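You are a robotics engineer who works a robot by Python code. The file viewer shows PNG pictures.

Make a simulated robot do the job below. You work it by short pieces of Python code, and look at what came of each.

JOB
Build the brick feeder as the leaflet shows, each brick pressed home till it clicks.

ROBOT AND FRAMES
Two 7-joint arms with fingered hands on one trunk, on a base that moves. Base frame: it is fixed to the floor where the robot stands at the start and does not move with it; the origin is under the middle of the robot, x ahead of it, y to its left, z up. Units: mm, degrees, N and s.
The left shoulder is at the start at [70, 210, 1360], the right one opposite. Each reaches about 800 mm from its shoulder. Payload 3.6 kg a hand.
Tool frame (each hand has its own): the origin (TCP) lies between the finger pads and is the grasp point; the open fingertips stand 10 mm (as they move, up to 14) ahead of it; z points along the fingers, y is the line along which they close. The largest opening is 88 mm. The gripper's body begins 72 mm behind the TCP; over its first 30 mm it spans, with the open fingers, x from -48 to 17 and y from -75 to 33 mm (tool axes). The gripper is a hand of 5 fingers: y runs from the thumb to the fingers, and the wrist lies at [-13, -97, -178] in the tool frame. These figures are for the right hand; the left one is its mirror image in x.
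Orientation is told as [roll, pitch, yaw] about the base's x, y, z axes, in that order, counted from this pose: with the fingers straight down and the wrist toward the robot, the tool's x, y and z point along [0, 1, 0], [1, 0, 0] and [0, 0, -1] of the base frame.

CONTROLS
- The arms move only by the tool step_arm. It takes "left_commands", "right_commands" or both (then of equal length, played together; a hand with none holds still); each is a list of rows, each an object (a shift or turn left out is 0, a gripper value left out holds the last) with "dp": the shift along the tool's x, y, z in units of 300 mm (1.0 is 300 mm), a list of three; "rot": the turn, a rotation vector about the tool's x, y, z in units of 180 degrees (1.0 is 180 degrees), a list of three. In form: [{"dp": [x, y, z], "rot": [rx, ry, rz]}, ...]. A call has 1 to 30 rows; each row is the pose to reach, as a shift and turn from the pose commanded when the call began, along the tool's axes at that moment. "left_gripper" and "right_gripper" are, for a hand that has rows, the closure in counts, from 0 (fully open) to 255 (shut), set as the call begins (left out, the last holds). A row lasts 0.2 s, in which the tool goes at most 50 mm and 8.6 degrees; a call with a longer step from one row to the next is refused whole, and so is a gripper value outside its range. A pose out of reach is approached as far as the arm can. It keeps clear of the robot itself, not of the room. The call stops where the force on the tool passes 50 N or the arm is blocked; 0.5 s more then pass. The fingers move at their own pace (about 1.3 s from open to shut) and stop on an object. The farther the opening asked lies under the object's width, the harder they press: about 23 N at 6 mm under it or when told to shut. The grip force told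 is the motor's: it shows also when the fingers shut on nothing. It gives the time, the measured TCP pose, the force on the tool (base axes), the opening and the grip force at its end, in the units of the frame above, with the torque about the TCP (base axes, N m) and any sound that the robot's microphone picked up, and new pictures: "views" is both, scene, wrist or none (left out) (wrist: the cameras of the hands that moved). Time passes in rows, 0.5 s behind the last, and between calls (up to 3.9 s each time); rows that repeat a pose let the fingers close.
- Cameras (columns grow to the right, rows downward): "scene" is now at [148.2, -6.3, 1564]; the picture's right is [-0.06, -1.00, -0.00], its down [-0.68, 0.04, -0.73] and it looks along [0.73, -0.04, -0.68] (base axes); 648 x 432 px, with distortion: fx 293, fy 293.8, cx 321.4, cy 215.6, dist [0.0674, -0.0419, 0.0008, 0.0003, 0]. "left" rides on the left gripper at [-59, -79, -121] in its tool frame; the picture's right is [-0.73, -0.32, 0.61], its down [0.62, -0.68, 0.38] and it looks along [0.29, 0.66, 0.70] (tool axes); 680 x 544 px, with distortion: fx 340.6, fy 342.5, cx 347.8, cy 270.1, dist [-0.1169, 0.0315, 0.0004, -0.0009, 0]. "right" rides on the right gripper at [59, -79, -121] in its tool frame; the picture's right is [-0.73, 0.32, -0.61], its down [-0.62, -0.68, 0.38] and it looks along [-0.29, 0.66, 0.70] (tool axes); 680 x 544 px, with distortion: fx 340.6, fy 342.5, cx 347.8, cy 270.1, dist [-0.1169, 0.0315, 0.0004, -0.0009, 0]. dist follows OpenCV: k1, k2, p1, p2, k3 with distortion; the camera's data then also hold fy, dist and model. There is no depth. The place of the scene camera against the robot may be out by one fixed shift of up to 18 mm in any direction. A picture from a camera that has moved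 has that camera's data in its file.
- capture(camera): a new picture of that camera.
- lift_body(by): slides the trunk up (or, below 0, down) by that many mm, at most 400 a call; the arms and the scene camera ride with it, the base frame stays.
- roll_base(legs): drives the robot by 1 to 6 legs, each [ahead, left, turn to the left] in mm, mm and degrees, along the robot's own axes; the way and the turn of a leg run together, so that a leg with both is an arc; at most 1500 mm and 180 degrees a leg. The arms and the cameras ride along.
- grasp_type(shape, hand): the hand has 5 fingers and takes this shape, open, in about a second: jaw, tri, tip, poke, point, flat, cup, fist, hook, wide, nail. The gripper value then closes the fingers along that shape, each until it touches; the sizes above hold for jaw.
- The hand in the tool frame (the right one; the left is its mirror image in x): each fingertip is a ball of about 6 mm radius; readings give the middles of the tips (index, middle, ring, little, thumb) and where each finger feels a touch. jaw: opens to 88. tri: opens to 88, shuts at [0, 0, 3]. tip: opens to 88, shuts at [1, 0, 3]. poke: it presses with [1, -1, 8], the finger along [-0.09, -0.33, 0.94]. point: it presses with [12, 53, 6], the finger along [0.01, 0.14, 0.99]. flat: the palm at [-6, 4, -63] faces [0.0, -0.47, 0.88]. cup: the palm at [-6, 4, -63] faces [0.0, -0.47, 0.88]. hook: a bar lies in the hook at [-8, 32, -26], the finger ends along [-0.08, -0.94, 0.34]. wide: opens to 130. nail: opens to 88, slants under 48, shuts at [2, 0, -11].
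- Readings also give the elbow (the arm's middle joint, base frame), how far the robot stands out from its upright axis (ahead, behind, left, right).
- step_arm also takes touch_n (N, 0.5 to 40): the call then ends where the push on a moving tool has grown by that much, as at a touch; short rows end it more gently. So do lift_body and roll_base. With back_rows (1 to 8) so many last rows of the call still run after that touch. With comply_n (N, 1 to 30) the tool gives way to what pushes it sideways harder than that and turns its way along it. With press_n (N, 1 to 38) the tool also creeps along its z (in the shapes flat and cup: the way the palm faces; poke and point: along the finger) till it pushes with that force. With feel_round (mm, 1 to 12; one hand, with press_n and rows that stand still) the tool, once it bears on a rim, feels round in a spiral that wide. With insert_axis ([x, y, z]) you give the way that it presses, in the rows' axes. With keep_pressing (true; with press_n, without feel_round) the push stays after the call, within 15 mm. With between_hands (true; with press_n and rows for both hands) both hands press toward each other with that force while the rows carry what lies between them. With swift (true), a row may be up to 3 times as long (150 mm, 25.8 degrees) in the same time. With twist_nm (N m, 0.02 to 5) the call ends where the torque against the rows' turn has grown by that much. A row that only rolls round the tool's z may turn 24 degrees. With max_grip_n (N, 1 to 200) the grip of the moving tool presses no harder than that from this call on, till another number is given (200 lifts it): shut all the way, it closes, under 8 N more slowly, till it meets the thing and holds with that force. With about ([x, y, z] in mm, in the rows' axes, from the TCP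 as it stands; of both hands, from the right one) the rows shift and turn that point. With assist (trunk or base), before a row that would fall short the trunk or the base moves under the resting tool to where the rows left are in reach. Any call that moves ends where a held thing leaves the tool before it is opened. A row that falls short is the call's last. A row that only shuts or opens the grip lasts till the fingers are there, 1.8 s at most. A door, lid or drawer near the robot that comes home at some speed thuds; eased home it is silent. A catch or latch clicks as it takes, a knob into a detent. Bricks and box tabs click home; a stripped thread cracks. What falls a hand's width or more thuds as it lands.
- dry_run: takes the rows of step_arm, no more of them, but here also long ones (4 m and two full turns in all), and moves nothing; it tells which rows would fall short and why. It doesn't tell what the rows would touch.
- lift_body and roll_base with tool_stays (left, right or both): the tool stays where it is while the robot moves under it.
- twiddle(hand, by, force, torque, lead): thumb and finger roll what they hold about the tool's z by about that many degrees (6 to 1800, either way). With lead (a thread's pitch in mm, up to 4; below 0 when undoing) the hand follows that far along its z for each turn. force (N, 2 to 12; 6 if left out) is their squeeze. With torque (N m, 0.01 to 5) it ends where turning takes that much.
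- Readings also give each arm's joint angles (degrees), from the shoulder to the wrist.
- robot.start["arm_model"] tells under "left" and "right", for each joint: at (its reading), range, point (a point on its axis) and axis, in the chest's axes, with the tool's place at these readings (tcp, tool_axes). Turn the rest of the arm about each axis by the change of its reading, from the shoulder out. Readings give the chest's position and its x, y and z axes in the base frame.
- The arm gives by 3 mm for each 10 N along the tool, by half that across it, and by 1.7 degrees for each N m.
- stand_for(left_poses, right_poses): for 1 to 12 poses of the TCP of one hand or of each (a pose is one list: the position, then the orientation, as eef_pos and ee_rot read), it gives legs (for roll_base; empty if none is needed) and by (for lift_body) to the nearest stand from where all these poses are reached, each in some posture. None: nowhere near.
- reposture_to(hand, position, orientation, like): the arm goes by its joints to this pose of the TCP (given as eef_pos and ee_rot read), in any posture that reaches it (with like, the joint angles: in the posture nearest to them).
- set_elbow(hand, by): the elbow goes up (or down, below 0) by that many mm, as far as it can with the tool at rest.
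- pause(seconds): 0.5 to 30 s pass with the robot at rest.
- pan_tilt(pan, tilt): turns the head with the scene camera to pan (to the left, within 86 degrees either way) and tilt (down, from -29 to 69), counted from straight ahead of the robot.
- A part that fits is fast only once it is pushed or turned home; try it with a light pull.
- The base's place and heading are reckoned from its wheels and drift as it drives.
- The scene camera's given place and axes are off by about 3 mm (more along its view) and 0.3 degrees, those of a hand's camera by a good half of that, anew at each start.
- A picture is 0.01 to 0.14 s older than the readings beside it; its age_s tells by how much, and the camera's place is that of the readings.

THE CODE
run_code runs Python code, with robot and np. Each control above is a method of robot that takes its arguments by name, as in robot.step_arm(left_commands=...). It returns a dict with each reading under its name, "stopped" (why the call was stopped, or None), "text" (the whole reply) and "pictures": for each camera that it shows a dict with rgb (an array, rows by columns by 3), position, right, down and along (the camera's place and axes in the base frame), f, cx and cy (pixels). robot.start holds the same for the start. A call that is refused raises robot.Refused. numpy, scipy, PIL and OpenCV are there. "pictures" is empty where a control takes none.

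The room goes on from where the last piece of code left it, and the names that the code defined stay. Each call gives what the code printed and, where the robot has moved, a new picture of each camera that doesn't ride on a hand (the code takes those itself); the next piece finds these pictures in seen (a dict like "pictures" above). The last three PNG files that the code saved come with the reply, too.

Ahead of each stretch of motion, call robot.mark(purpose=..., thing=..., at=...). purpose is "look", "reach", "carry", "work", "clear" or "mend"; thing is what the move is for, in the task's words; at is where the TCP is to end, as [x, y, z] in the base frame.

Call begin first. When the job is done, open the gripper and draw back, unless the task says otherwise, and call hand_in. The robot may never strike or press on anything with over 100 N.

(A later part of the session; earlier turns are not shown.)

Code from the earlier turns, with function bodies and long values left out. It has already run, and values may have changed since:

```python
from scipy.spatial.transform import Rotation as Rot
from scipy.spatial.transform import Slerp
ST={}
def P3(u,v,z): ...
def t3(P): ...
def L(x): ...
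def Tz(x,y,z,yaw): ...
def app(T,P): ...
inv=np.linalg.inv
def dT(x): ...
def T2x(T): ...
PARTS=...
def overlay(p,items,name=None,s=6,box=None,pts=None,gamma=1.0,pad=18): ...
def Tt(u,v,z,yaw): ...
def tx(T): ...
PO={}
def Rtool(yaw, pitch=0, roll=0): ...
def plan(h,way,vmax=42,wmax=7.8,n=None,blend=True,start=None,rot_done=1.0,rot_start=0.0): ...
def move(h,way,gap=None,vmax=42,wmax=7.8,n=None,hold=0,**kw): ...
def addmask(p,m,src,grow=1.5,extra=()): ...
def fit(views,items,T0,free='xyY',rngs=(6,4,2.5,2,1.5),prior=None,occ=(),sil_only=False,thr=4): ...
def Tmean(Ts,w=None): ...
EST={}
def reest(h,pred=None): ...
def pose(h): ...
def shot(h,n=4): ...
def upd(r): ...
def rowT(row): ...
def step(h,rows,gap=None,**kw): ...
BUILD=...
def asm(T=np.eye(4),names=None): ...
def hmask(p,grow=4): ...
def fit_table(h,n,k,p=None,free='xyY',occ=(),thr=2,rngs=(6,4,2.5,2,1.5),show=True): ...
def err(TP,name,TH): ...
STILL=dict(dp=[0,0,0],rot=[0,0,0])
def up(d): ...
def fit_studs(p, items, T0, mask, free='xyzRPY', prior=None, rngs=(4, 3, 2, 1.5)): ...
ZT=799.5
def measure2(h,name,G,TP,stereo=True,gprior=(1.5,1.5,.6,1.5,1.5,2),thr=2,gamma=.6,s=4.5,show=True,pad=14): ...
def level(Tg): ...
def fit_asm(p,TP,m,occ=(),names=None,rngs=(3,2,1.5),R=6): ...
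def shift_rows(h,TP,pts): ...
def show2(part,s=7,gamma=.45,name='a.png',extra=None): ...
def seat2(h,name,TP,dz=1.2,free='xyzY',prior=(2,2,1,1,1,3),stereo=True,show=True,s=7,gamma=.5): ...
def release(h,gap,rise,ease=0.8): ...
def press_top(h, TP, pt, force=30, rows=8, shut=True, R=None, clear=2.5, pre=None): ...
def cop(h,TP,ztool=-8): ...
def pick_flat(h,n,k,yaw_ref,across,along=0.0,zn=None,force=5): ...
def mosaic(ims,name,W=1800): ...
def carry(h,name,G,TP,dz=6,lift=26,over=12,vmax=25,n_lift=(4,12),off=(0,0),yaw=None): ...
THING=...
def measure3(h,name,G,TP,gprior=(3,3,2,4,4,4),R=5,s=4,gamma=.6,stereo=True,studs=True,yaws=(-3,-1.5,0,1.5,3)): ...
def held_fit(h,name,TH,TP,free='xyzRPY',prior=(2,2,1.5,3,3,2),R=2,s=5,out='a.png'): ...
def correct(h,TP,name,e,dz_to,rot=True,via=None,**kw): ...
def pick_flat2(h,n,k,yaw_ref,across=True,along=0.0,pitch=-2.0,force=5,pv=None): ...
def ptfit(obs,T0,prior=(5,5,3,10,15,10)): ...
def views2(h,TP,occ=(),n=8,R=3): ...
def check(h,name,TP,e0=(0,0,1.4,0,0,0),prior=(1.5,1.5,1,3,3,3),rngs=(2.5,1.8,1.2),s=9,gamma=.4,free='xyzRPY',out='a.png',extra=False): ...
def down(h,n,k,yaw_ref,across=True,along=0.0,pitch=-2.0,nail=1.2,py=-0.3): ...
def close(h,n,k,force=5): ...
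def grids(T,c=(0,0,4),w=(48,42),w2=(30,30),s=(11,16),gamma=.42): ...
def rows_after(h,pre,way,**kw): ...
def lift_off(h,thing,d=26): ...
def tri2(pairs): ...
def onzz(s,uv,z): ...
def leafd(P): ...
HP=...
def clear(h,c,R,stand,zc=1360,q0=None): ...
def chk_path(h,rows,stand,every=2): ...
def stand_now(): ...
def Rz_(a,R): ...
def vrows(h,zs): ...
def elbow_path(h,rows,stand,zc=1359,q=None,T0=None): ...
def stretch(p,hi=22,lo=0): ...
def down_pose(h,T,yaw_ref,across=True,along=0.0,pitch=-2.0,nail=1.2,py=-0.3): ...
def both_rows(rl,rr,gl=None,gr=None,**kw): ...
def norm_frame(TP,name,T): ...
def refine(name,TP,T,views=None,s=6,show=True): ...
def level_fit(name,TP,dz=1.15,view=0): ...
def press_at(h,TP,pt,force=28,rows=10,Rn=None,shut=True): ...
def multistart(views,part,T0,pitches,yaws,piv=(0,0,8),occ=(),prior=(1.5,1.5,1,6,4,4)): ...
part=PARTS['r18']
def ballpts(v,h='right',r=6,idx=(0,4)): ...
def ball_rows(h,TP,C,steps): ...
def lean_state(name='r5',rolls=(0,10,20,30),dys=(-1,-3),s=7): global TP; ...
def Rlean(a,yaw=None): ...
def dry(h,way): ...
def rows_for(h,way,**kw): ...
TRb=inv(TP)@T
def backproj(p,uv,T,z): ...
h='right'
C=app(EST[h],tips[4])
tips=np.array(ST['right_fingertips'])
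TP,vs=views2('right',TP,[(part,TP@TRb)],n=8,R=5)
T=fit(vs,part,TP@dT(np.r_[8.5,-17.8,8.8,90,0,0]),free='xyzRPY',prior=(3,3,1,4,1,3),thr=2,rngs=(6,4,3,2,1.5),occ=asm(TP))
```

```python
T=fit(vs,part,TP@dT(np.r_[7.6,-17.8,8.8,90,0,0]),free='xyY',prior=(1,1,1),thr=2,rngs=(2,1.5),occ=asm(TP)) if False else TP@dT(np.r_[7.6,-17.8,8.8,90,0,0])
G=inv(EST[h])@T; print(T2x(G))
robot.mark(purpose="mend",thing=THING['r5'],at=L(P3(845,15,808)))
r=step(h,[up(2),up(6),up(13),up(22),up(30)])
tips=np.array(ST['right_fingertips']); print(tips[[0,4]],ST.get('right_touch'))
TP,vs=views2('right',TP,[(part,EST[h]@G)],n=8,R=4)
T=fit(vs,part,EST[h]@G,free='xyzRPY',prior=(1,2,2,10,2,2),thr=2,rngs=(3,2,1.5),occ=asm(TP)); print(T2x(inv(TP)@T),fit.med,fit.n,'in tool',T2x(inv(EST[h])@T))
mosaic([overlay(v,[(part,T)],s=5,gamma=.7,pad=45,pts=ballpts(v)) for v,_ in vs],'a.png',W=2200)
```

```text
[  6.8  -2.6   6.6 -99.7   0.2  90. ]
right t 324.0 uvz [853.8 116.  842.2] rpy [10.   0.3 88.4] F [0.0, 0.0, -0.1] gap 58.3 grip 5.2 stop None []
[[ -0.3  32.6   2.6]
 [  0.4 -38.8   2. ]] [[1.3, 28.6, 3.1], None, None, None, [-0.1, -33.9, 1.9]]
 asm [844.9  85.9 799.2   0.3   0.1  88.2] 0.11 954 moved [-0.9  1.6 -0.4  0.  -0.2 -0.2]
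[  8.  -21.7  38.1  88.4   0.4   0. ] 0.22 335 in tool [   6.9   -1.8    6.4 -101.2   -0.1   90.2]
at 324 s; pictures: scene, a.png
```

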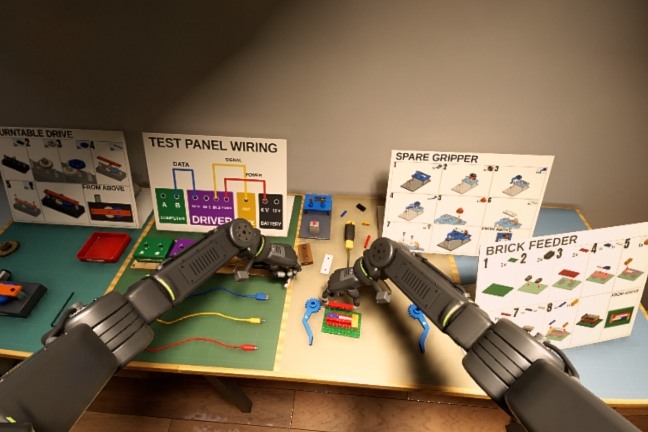

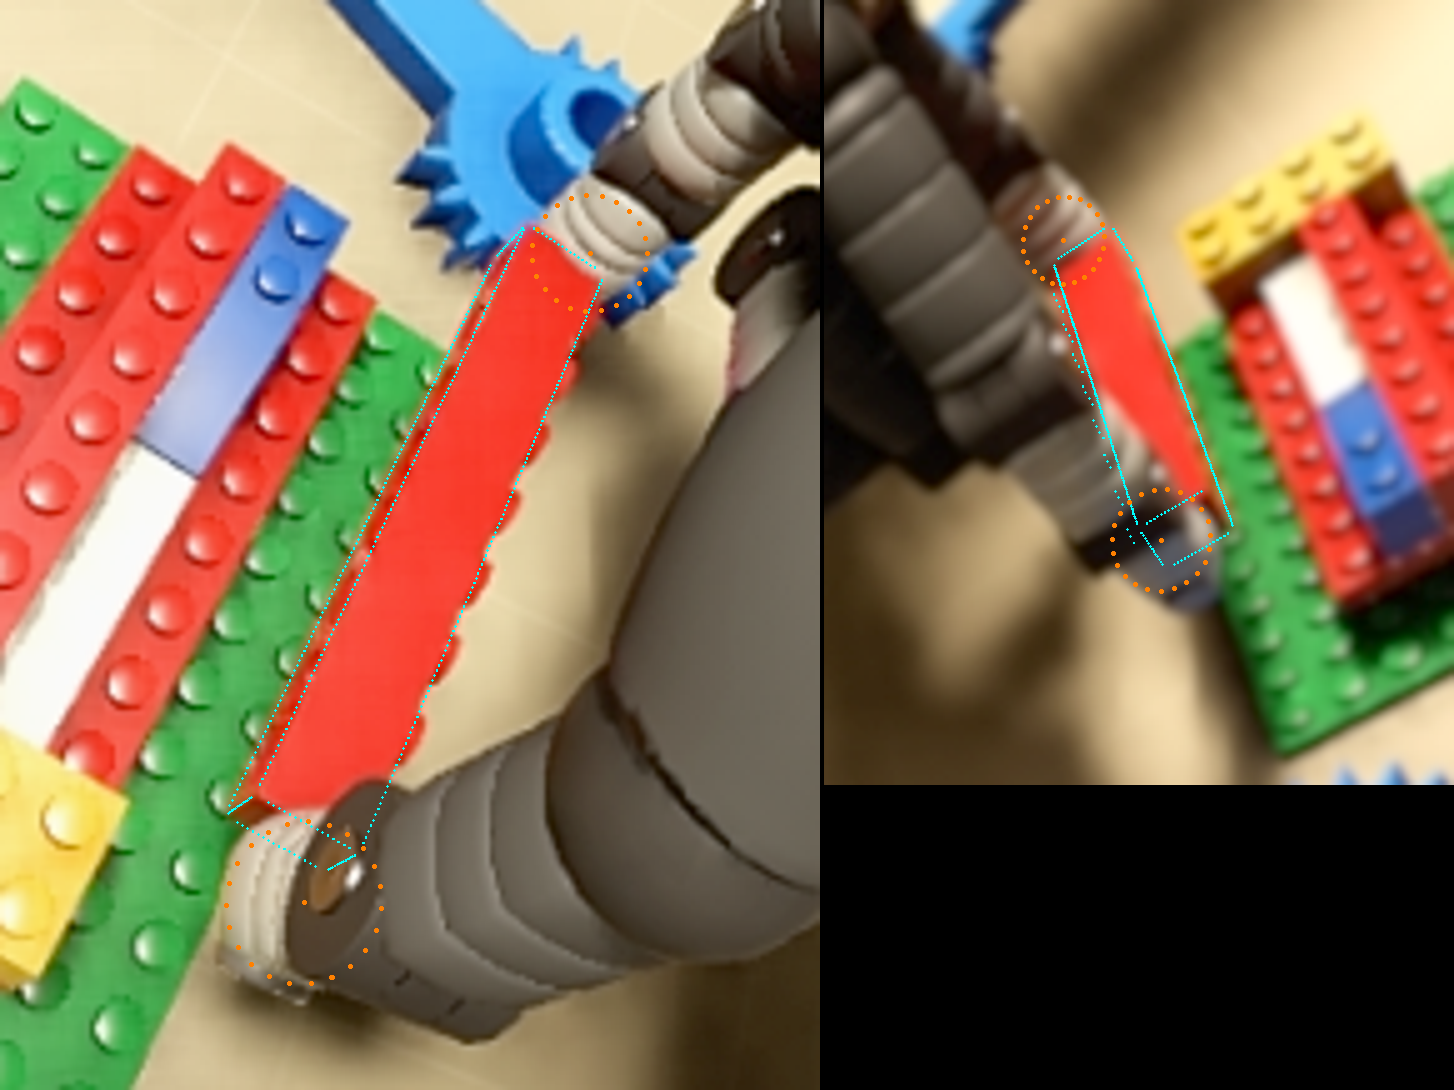

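```python
G=inv(EST[h])@T
Tb=Tt(835,12,ZT+3.0,88.2)@dT(np.r_[0,0,0,10,0,0]); Tg=Tb@inv(G); print(tx(Tg),Tg[:3,2]@TP[:3,:3])
p0,R0=pose(h)
way=[(p0+[0,0,8]+TP[:3,:3]@[0,10,0],None),(Tg[:3,3]+[0,0,42],Tg[:3,:3]),(Tg[:3,3],Tg[:3,:3])]
rows=plan(h,[(p0+[0,0,8]+TP[:3,:3]@[0,10,0],Rlean(2)),(Tg[:3,3]+[0,0,42],Tg[:3,:3]),(Tg[:3,3],Tg[:3,:3])],vmax=16,wmax=6.5)
print(len(rows),robot.dry_run(right_commands=rows)['text'].split('\n')[0])
for w in rows[::2]+[rows[-1]]:
    Tw=EST[h]@rowT(w); P=np.array([t3(app(Tw,a)) for a,_ in HP]); rad=np.array([b for _,b in HP]); low=P[:,2]-rad; m=P[:,1]+rad>-42
    print(t3(Tw[:3,3]).round(),'lowest over table',low[m].min().round(),int(np.where(m)[0][low[m].argmin()]))
```

```text
[ 836.9    8.6  811.3 -179.6   68.8  178.8] [ 0.  -0.9 -0.4]
17 every row is in reach
[854. 113. 845.] lowest over table 848.0 0
[853.  98. 851.] lowest over table 854.0 0
[850.  82. 851.] lowest over table 854.0 0
[847.  65. 852.] lowest over table 853.0 0
[844.  49. 852.] lowest over table 853.0 0
[841.  33. 853.] lowest over table 851.0 0
[838.  17. 851.] lowest over table 848.0 0
[837.   9. 828.] lowest over table 824.0 0
[837.   9. 811.] lowest over table 808.0 0
[837.   9. 811.] lowest over table 808.0 0
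at 324 s; pictures: scene
```

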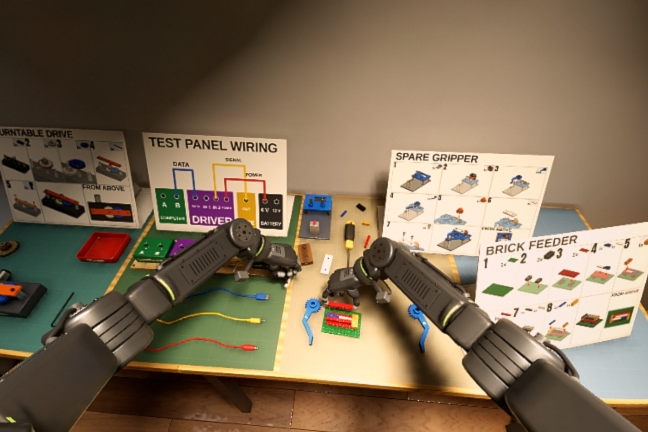

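```python
r=step(h,rows)
print(ST['right_fingertips'][0],ST['right_fingertips'][4],ST.get('right_touch'))
p=shot('right',8); q=shot('left',8)
T=fit([(p,hmask(p))],part,EST[h]@G,free='xyzRPY',prior=(1,1,1,10,1,1),thr=2,rngs=(3,2,1.5)); print(tx(T),fit.med,fit.n,'in tool',T2x(inv(EST[h])@T))
mosaic([overlay(v,[(part,T)]+asm(TP),s=4,gamma=.7,pad=45,pts=ballpts(v)) for v in (p,q)],'a.png',W=2200)
```

```text
right t 328.5 uvz [837.    8.9 811.8] rpy [-68.7   0.3  88.4] F [0.2, 0.1, -0.1] gap 58.1 grip 4.6 stop None []
[-0.3, 32.6, 2.6] [0.4, -38.8, 2.0] [[-0.1, 29.2, 2.6], None, None, None, [-0.2, -33.9, 2.2]]
[835.   11.6 803.2   8.    0.   88. ] 0.37 228 in tool [   7.    -1.8    5.7 -103.3   -0.3   90.4]
at 328 s; pictures: scene, a.png
```

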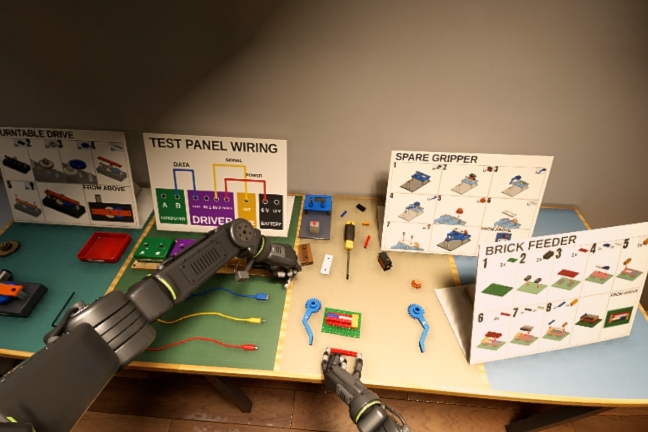

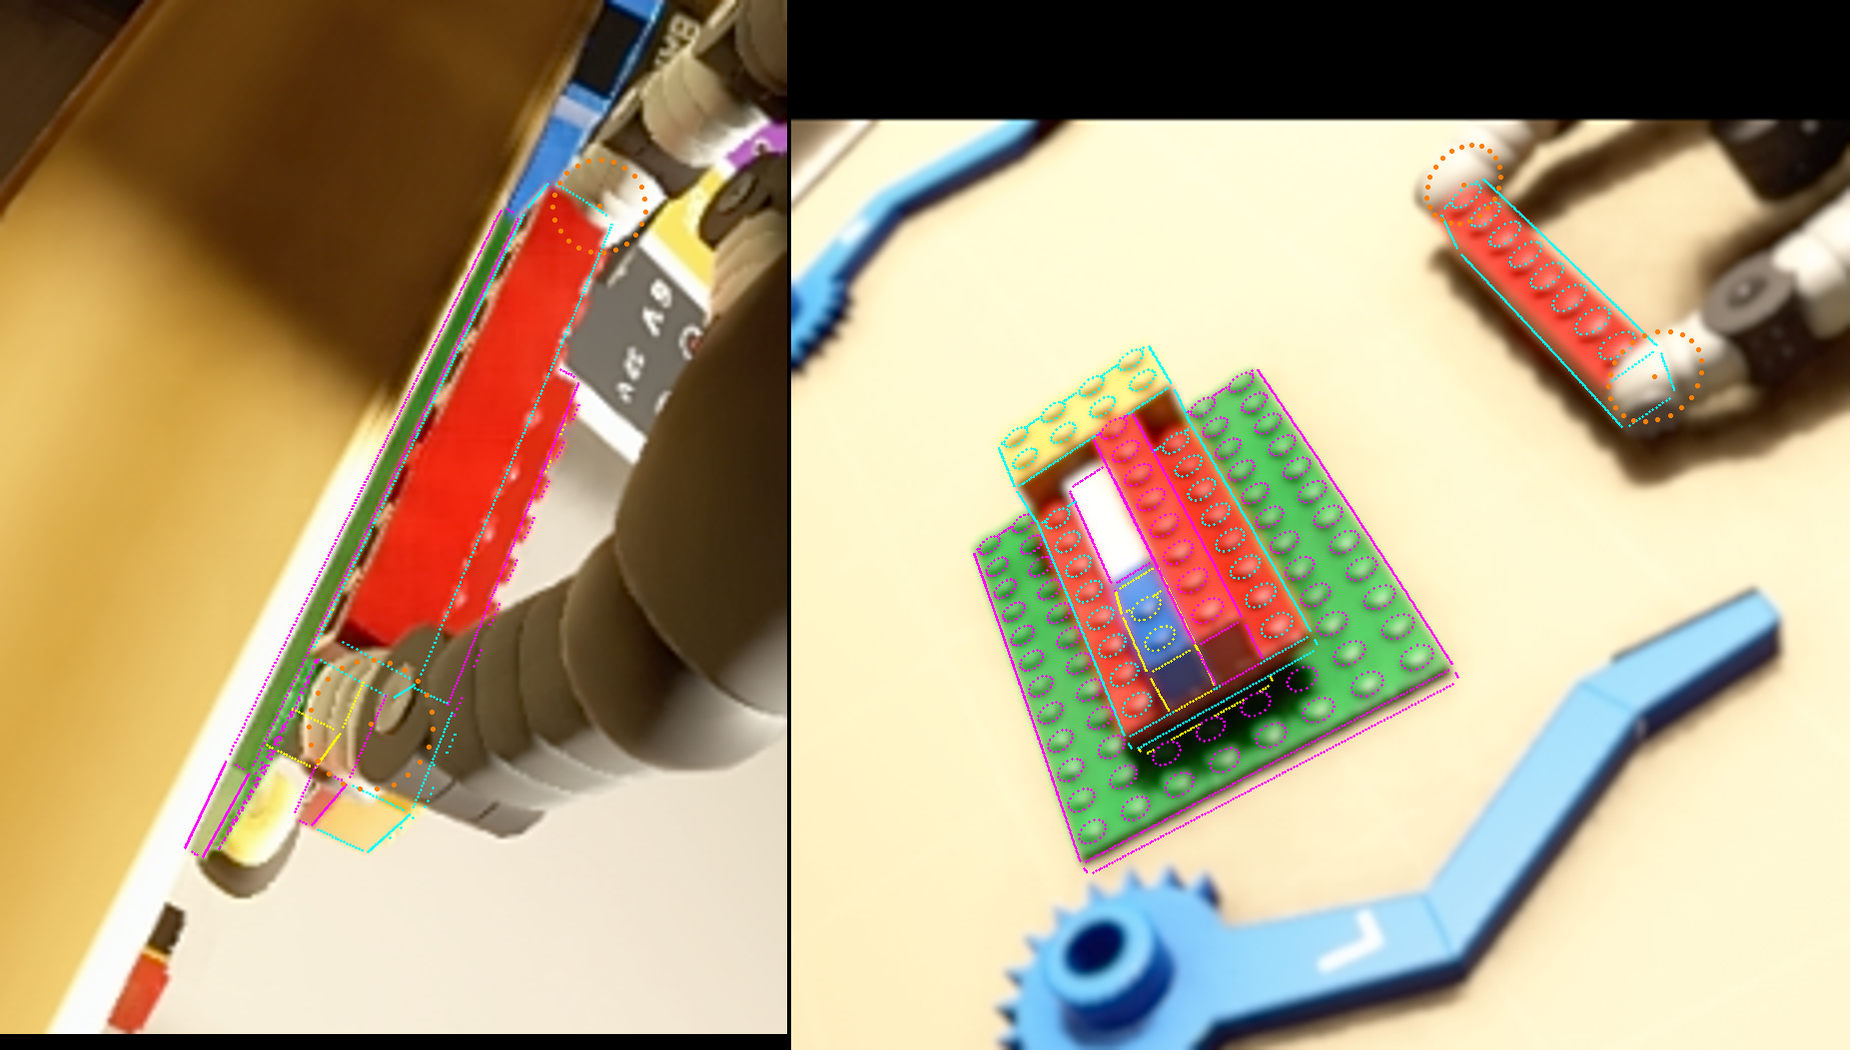

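```python
r=step(h,vrows(h,[-1.8,-3.0,-3.5]))
print(ST['right_fingertips'][0],ST['right_fingertips'][4],ST.get('right_touch'))
r=step(h,[STILL],gap=69)
print(ST['right_fingertips'][0],ST['right_fingertips'][4],ST.get('right_touch'))
p=shot('right',8); q=shot('left',8)
T0=Tt(835,11.6,ZT,88); T=fit([(p,hmask(p)),(q,addmask(q,hmask(q).astype(np.uint8),p,3))],part,T0,free='xyzY',thr=2,rngs=(3,2,1.5)); print(tx(T),fit.med,fit.n,'in tool',T2x(inv(EST[h])@T))
mosaic([overlay(v,[(part,T)],s=5,gamma=.8,pad=45,pts=ballpts(v)) for v in (p,q)],'a.png',W=2200)
```

```text
right t 329.1 uvz [837.    9.6 808.5] rpy [-68.7   0.3  88.4] F [0.1, 0.3, 1.1] gap 58.1 grip 5.4 stop None []
[-0.3, 32.6, 2.6] [0.4, -38.8, 2.0] [[0.5, 29.4, 3.2], None, None, None, [0.9, -34.0, 2.6]]
right t 330.8 uvz [837.    9.9 808.5] rpy [-68.6   0.4  88.3] F [-0.01, -0.02, 0.14] gap 67.5 grip 0.0 stop None []
[-0.8, 41.3, 3.4] [0.7, -40.7, 1.7] None
[834.   11.1 799.4   0.    0.   84.9] 0.51 316 in tool [   8.    -2.9    4.4 -111.4   -3.1   91.6]
at 331 s; pictures: scene, a.png
```

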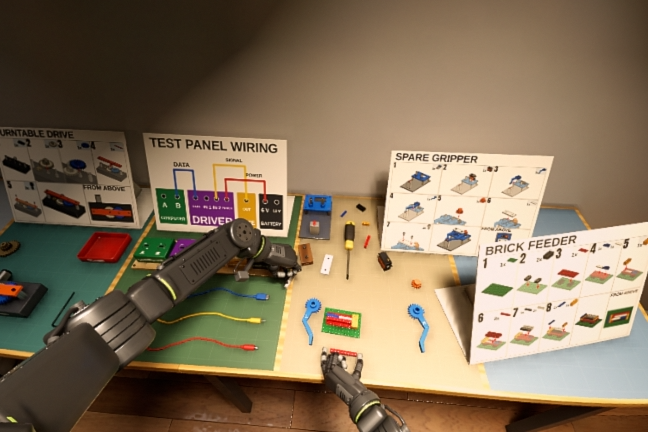

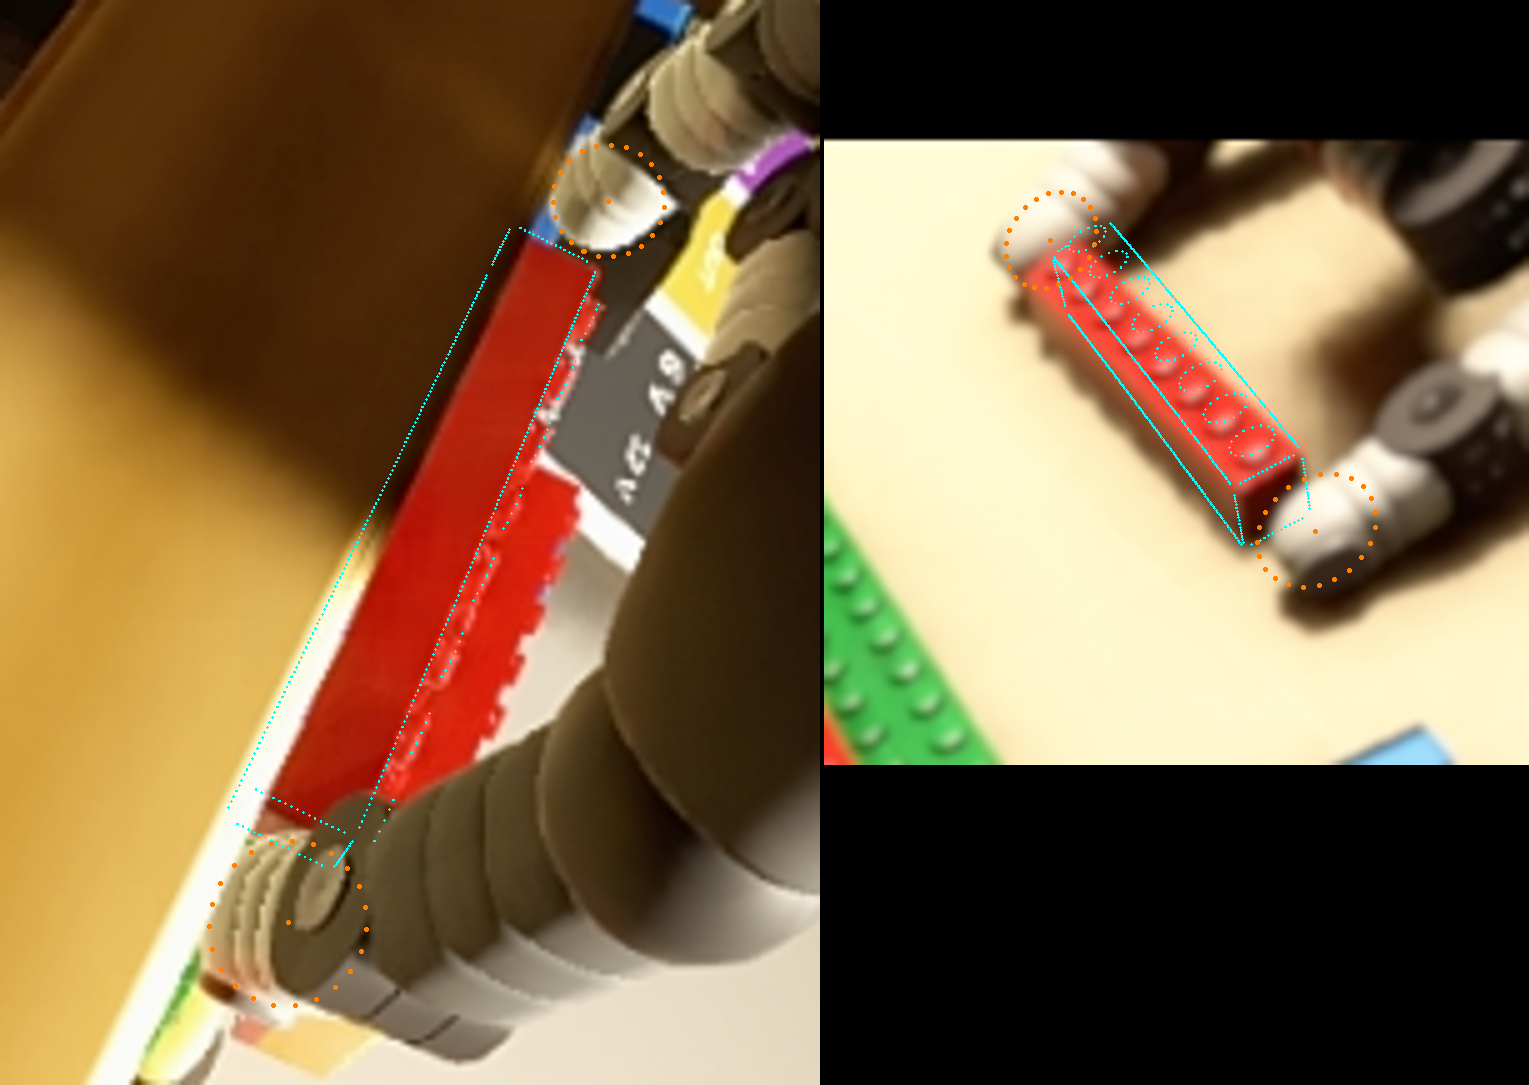

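```python
mid=np.array([0,0.2,2.5]); C=app(EST[h],mid); p0,R0=pose(h)
Ct=P3(836.0,13.0,ZT+11.5); Rg=Rtool(88.2)
sl=Slerp([0,1],Rot.from_matrix([R0,Rg])); w=np.array([.5,.9,1,1,1,1,1,1,1,.8,.4]); ts=np.cumsum(w)/w.sum(); rows=[]
for t in ts:
    Rr=sl(t).as_matrix(); pc=C+(Ct-C)*min(1,2*t)+[0,0,1.5*np.sin(np.pi*t)]; pp=pc-Rr@mid
    rows.append(dict(dp=L(R0.T@(pp-p0)/300),rot=L(Rot.from_matrix(R0.T@Rr).as_rotvec()/np.pi)))
robot.mark(purpose="mend",thing=THING['r5'],at=L(Ct-Rg@mid))
r=step(h,rows)
PO['r5']=Tt(834.6,13,ZT,88); IMS=[]
ok,p,T=fit_table(h,'r5','r18'); q=shot('left',8)
tips=np.array(ST['right_fingertips']); print([app(inv(T)@EST[h],tips[i]).round(1) for i in (0,4)])
mosaic([overlay(v,[(part,T)],s=5,gamma=.8,pad=45,pts=ballpts(v)) for v in (p,q)],'a.png',W=2200)
```

```text
right t 333.7 uvz [836.1  12.9 813. ] rpy [-0.1 -0.1 88.3] F [0.1, 0.2, 0.1] gap 67.5 grip 0.0 stop None []
r5 [836.1  14.7 799.5   0.    0.   89.1] 0.13 242 [0.29] in tool [  -1.7    0.    13.5 -179.9   -0.1   89.2] OK
[array([41.3,  0.4, 10.2]), array([-40.7,   3. ,  11.7])]
at 334 s; pictures: scene, a.png
```

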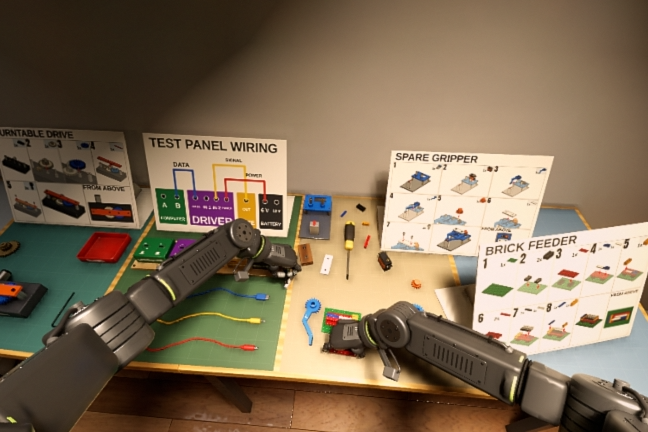

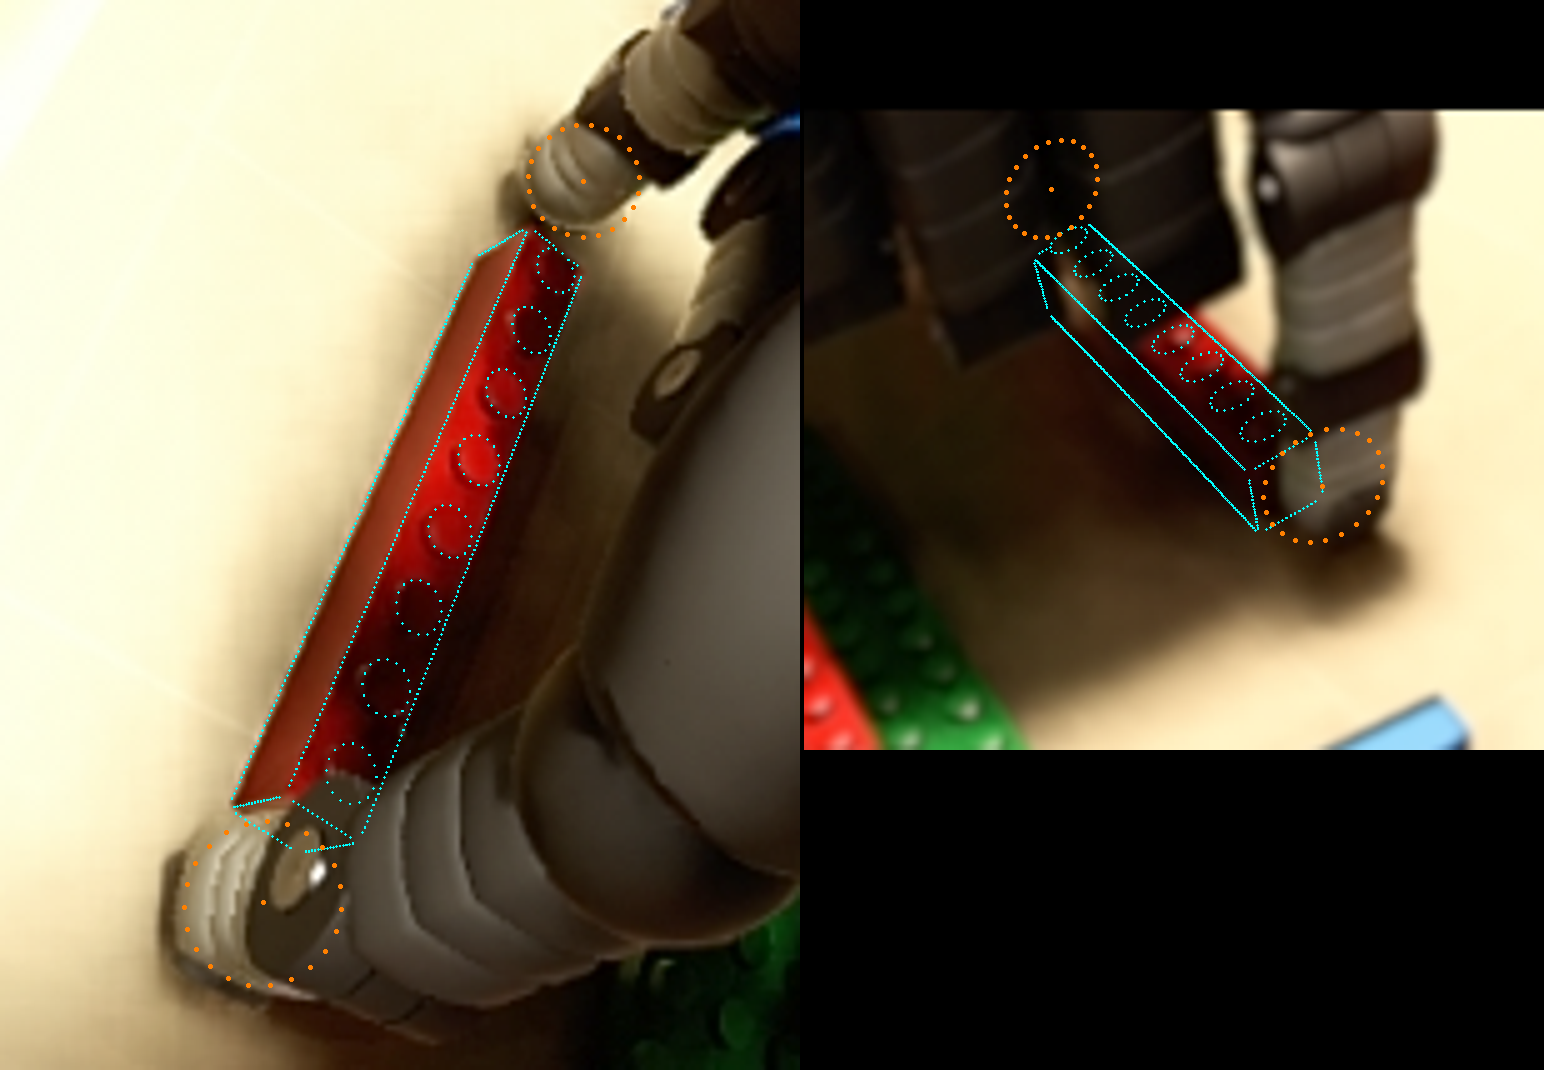

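```python
T=PO['r5']; R=Rtool(tx(T)[5]); c=T[:3,3]-R@np.array([0.45,-1.5,10.6])
r=move(h,[(c,R)],vmax=9)
r=step(h,[STILL]*1,gap=52,max_grip_n=5)
tips=np.array(ST['right_fingertips']); print(tips[[0,4]],ST.get('right_touch'))
ok,p,T=fit_table(h,'r5','r18')
print([app(inv(T)@EST[h],tips[i]).round(1) for i in (0,4)])
G=inv(EST[h])@T
overlay(p,[(part,T)],s=5,gamma=.8,pad=45,pts=ballpts(p),name='a.png');
```

```text
right t 334.5 uvz [837.3  15.1 810. ] rpy [-0.   0.  89.2] F [-0.4, -0.3, 0.2] gap 67.5 grip 0.1 stop None []
right t 335.8 uvz [837.2  15.2 810.1] rpy [-0.   0.1 89.2] F [0.07, -0.1, 0.39] gap 60.6 grip 5.4 stop None []
[[  0.1  35.2   2.8]
 [ -0.4 -37.2   3.2]] [[-0.1, 32.3, 3.1], None, None, None, [0.3, -32.2, 2.9]]
r5 [837.3  13.6 799.5   0.    0.   89.9] 0.16 220 [0.37] in tool [   1.6    0.1   10.6 -180.     0.1   89.2] OK
[array([35.1, -2. ,  7.8]), array([-37.3,  -1.5,   7.4])]
at 336 s; pictures: scene, a.png
```

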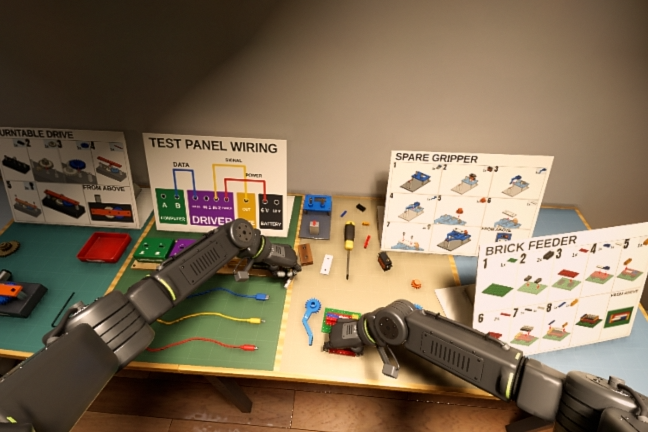

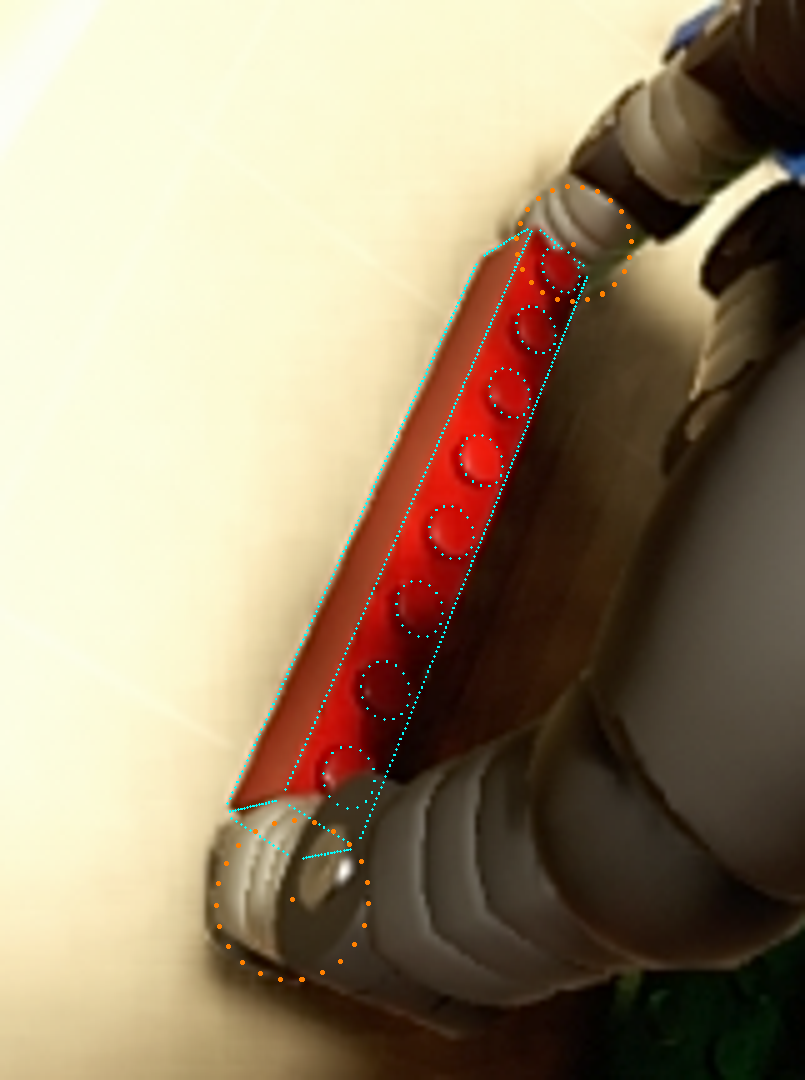

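```python
Tb=TP@Tz(1.3,-1.2,10.5,0)@BUILD['r5'][1]@dT(np.r_[0,0,0,0,8,0]); Tg=Tb@inv(G); print(tx(Tg))
p0,R0=pose(h)
rows=rows_after(h,[3,10,20],[(np.r_[p0[:2],Tg[2,3]+14],R0),(Tg[:3,3]+[0,0,14],Tg[:3,:3]),(Tg[:3,3],Tg[:3,:3])],vmax=18,wmax=6)
robot.mark(purpose="carry",thing=THING['r5'],at=L(Tg[:3,3]))
r=step(h,rows); print(ST['right_fingertips'][0],ST['right_fingertips'][4],ST.get('right_touch'))
TP,vs=views2('right',TP,[(part,EST[h]@G)],n=10,R=4)
T=fit(vs,part,EST[h]@G,free='xyzRPY',prior=(1,2,1.5,8,2,2),thr=2,rngs=(3,2,1.5,1.2),occ=asm(TP)); print(err(TP,'r5',T),fit.med,[len(E[1]) for E in fit.E],fit.sd,'in tool',T2x(inv(EST[h])@T))
measure2.views=vs; measure2.TH=T; show2(part,s=6,gamma=.55)
```

```text
[ 855.1  101.2  836.1 -171.9   -0.2  177.5]
right t 338.7 uvz [855.4 102.  836.2] rpy [ 0.3  8.1 87.4] F [0.2, -0.2, -0.6] gap 59.7 grip 4.7 stop None []
[0.1, 35.2, 2.8] [0.1, -37.0, 1.9] [[-0.5, 32.0, 3.2], None, None, None, [-0.2, -32.6, 2.5]]
 asm [844.1  86.9 798.4   0.2   0.2  88.3] 0.16 1030 moved [-0.8 -1.  -0.8 -0.1  0.2  0. ]
[2.94, 0.17, 13.54, 0.01, 5.53, 0.72] 0.27 [215, 52] [0.3 0.1 0.3 0.5 0.6 0.3] in tool [  2.8   0.4   8.4 179.7   2.3  88.4]
at 339 s; pictures: scene, a.png
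```

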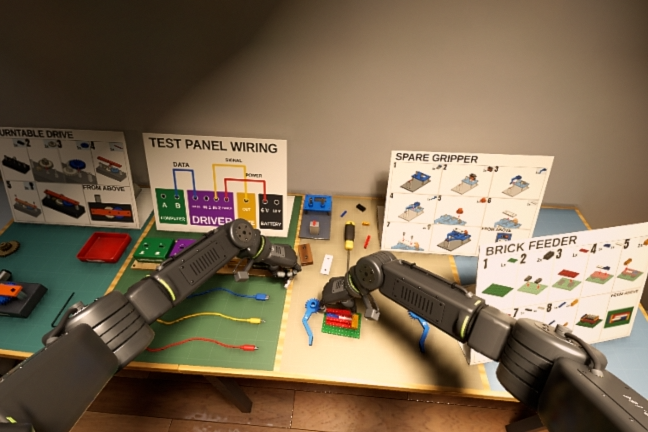

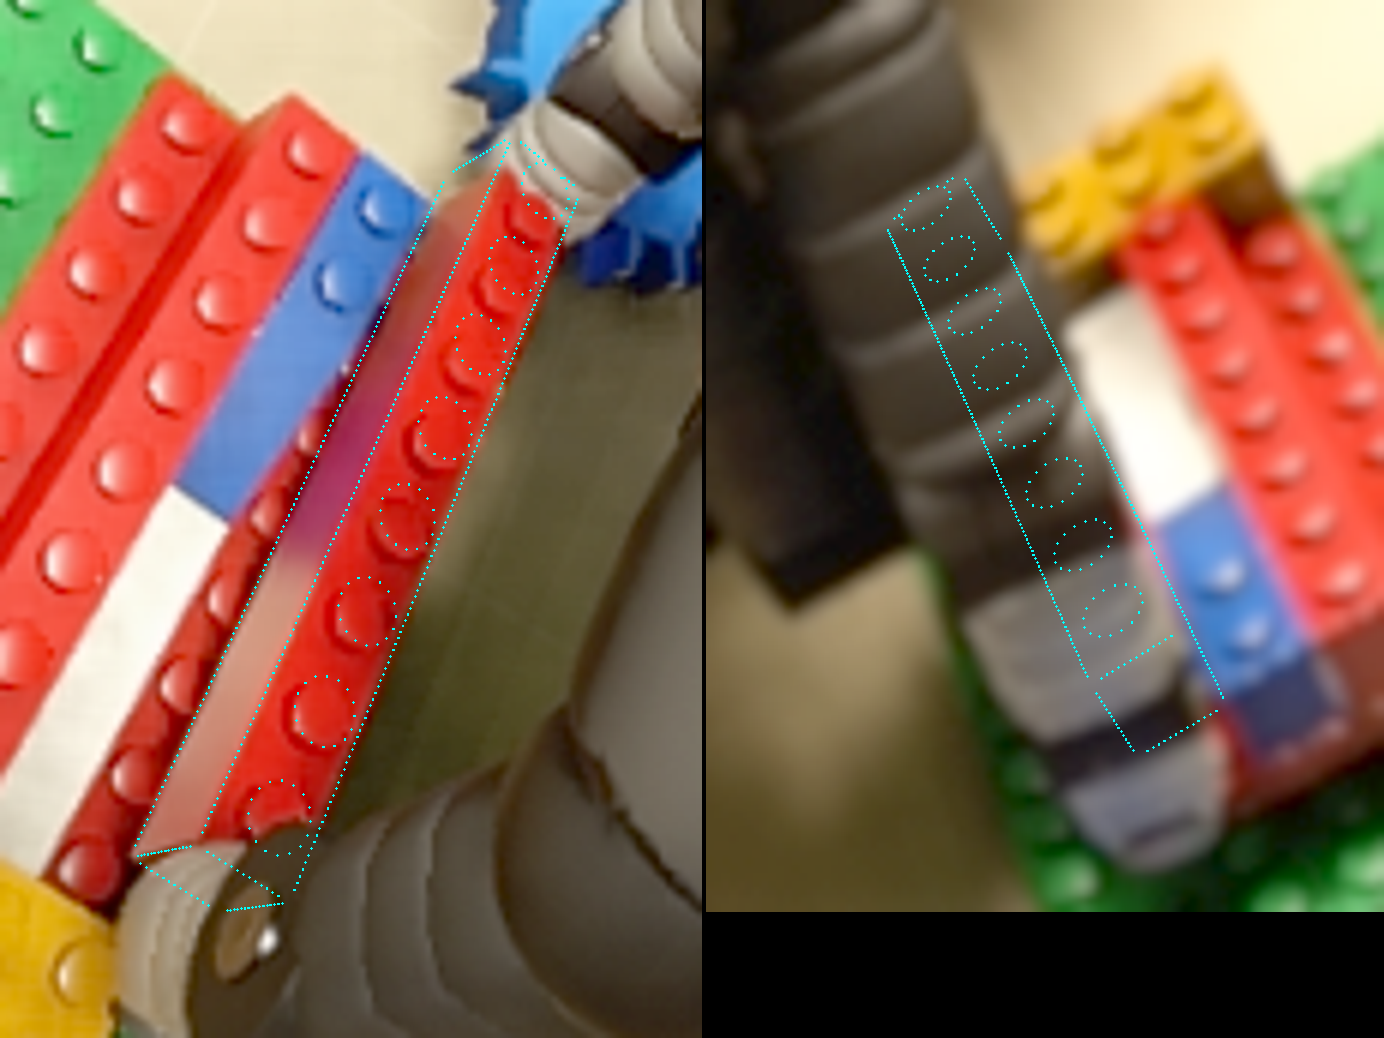

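```python
def mono(h,name,G,TP,n=12,prior=(1,1,1,4,1.5,1.5),s=7,R=3,gamma=.55):
    part=PARTS[BUILD[name][0]]; p=shot(h,n); m=hmask(p); T0=EST[h]@G
    TP=fit_asm(p,TP,m,[(part,T0)],R=R); print(' asm',tx(TP),fit.med,fit.n)
    T=fit([(p,m)],part,T0,free='xyzRPY',prior=prior,thr=2,rngs=(3,2,1.5,1.2),occ=asm(TP)); print(' edges',err(TP,name,T),fit.med,fit.n,fit.sd,'in tool',T2x(inv(EST[h])@T))
    T2=fit_studs(p,[(part,np.eye(4))],T,m,prior=prior,rngs=(3,2,1.5)); print(' studs',err(TP,name,T2),fit_studs.info,'in tool',T2x(inv(EST[h])@T2))
    mosaic([overlay(p,[(part,TT)],s=s,gamma=gamma,pad=25) for TT in (T,T2)],'a.png',W=2200)
    mono.p=p; mono.m=m
    return TP,T,T2
G1=G@dT(np.r_[0,0,0.6,0,1.0,0])
TP,Ta,Tb_=mono(h,'r5',G1,TP)
```

```text
asm [844.1  86.9 798.4   0.2   0.2  88.2] 0.17 1028
 edges [2.8, -1.22, 11.05, -1.63, 8.37, -0.81] 0.15 214 [0.3 0.2 0.4 0.5 0.5 0.2] in tool [  1.4   0.7  10.9 178.2  -0.5  90.1]
 studs [2.59, -1.37, 11.09, -1.17, 8.1, -0.76] (32, 0.19, np.float64(0.0)) in tool [  1.2   0.4  10.9 178.7  -0.3  90. ]
at 339 s; pictures: a.png
```

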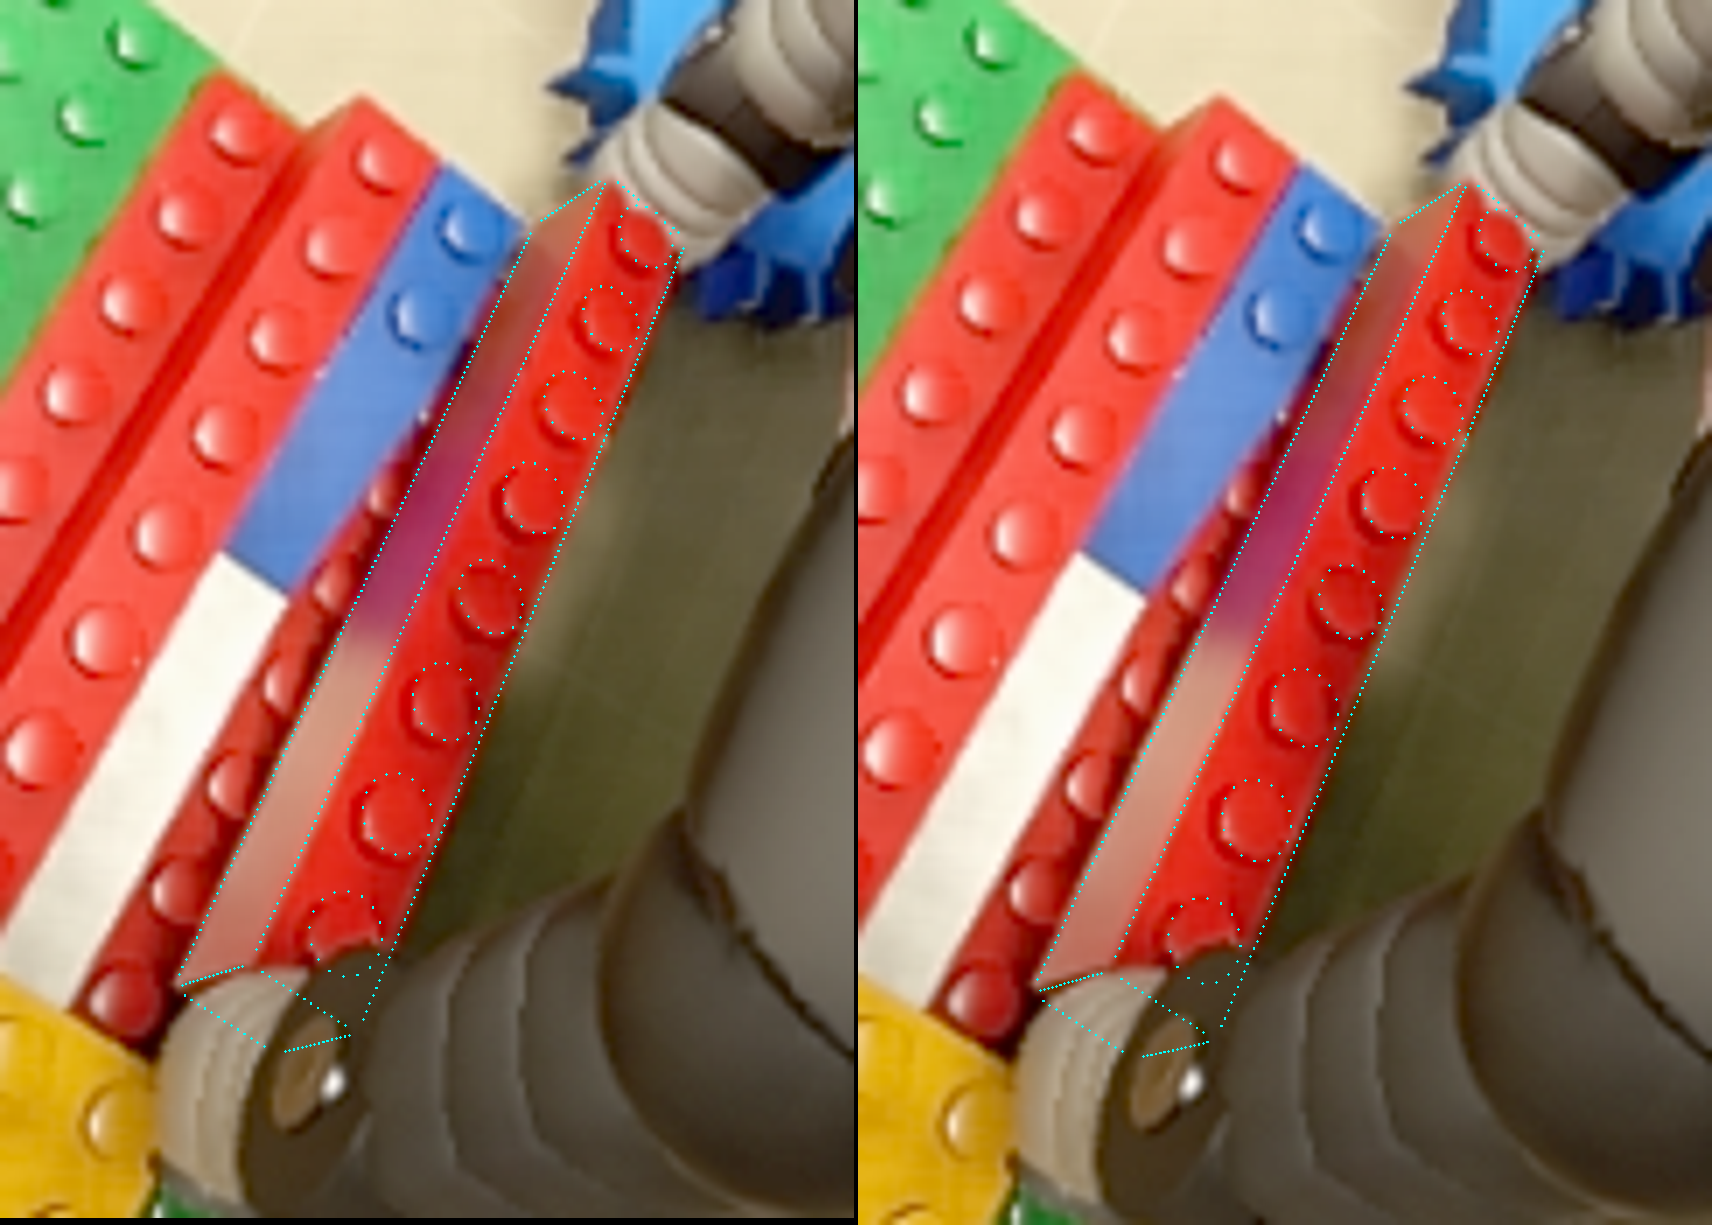

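```python
G=inv(EST[h])@Tmean([Ta,Tb_])
r=correct(h,TP,'r5',[2.65-0.5,-1.3+0.5,11.07,-1.4,0.45,-0.78],6.5,via=[10.3,8],rot='all')
print(ST['right_fingertips'][0],ST['right_fingertips'][4],ST.get('right_touch'))
TP,Ta,Tb_=mono(h,'r5',G,TP,prior=(.6,.6,.5,3,.8,1))
Tn=TP@BUILD['r5'][1]; tips=np.array(ST['right_fingertips']); print([app(inv(Tn)@EST[h],tips[i]).round(1) for i in (0,4)])
```

```text
right t 339.5 uvz [853.2 101.7 831.4] rpy [ 1.6  7.7 88.4] F [0.0, -0.1, 0.3] gap 59.5 grip 4.8 stop None []
[0.1, 35.2, 2.8] [0.1, -37.0, 1.9] [[0.2, 32.3, 3.1], None, None, None, [-0.3, -33.0, 2.8]]
 asm [844.7  86.8 799.6   0.4   0.1  87.8] 0.15 1051
 edges [0.2, -0.54, 4.86, 3.35, 7.83, 0.18] 0.18 186 [0.2 0.1 0.3 0.5 0.4 0.2] in tool [   1.6    0.7   11.1 -177.8   -0.3   90.2]
 studs [0.24, -0.58, 4.92, 3.52, 7.68, 0.01] (34, 0.17, np.float64(0.0)) in tool [   1.6    0.7   11.  -177.6   -0.1   90.3]
[array([35.5, -1.9,  8.5]), array([-35.9,  -2.6,  18.9])]
at 340 s; pictures: scene, a.png
```

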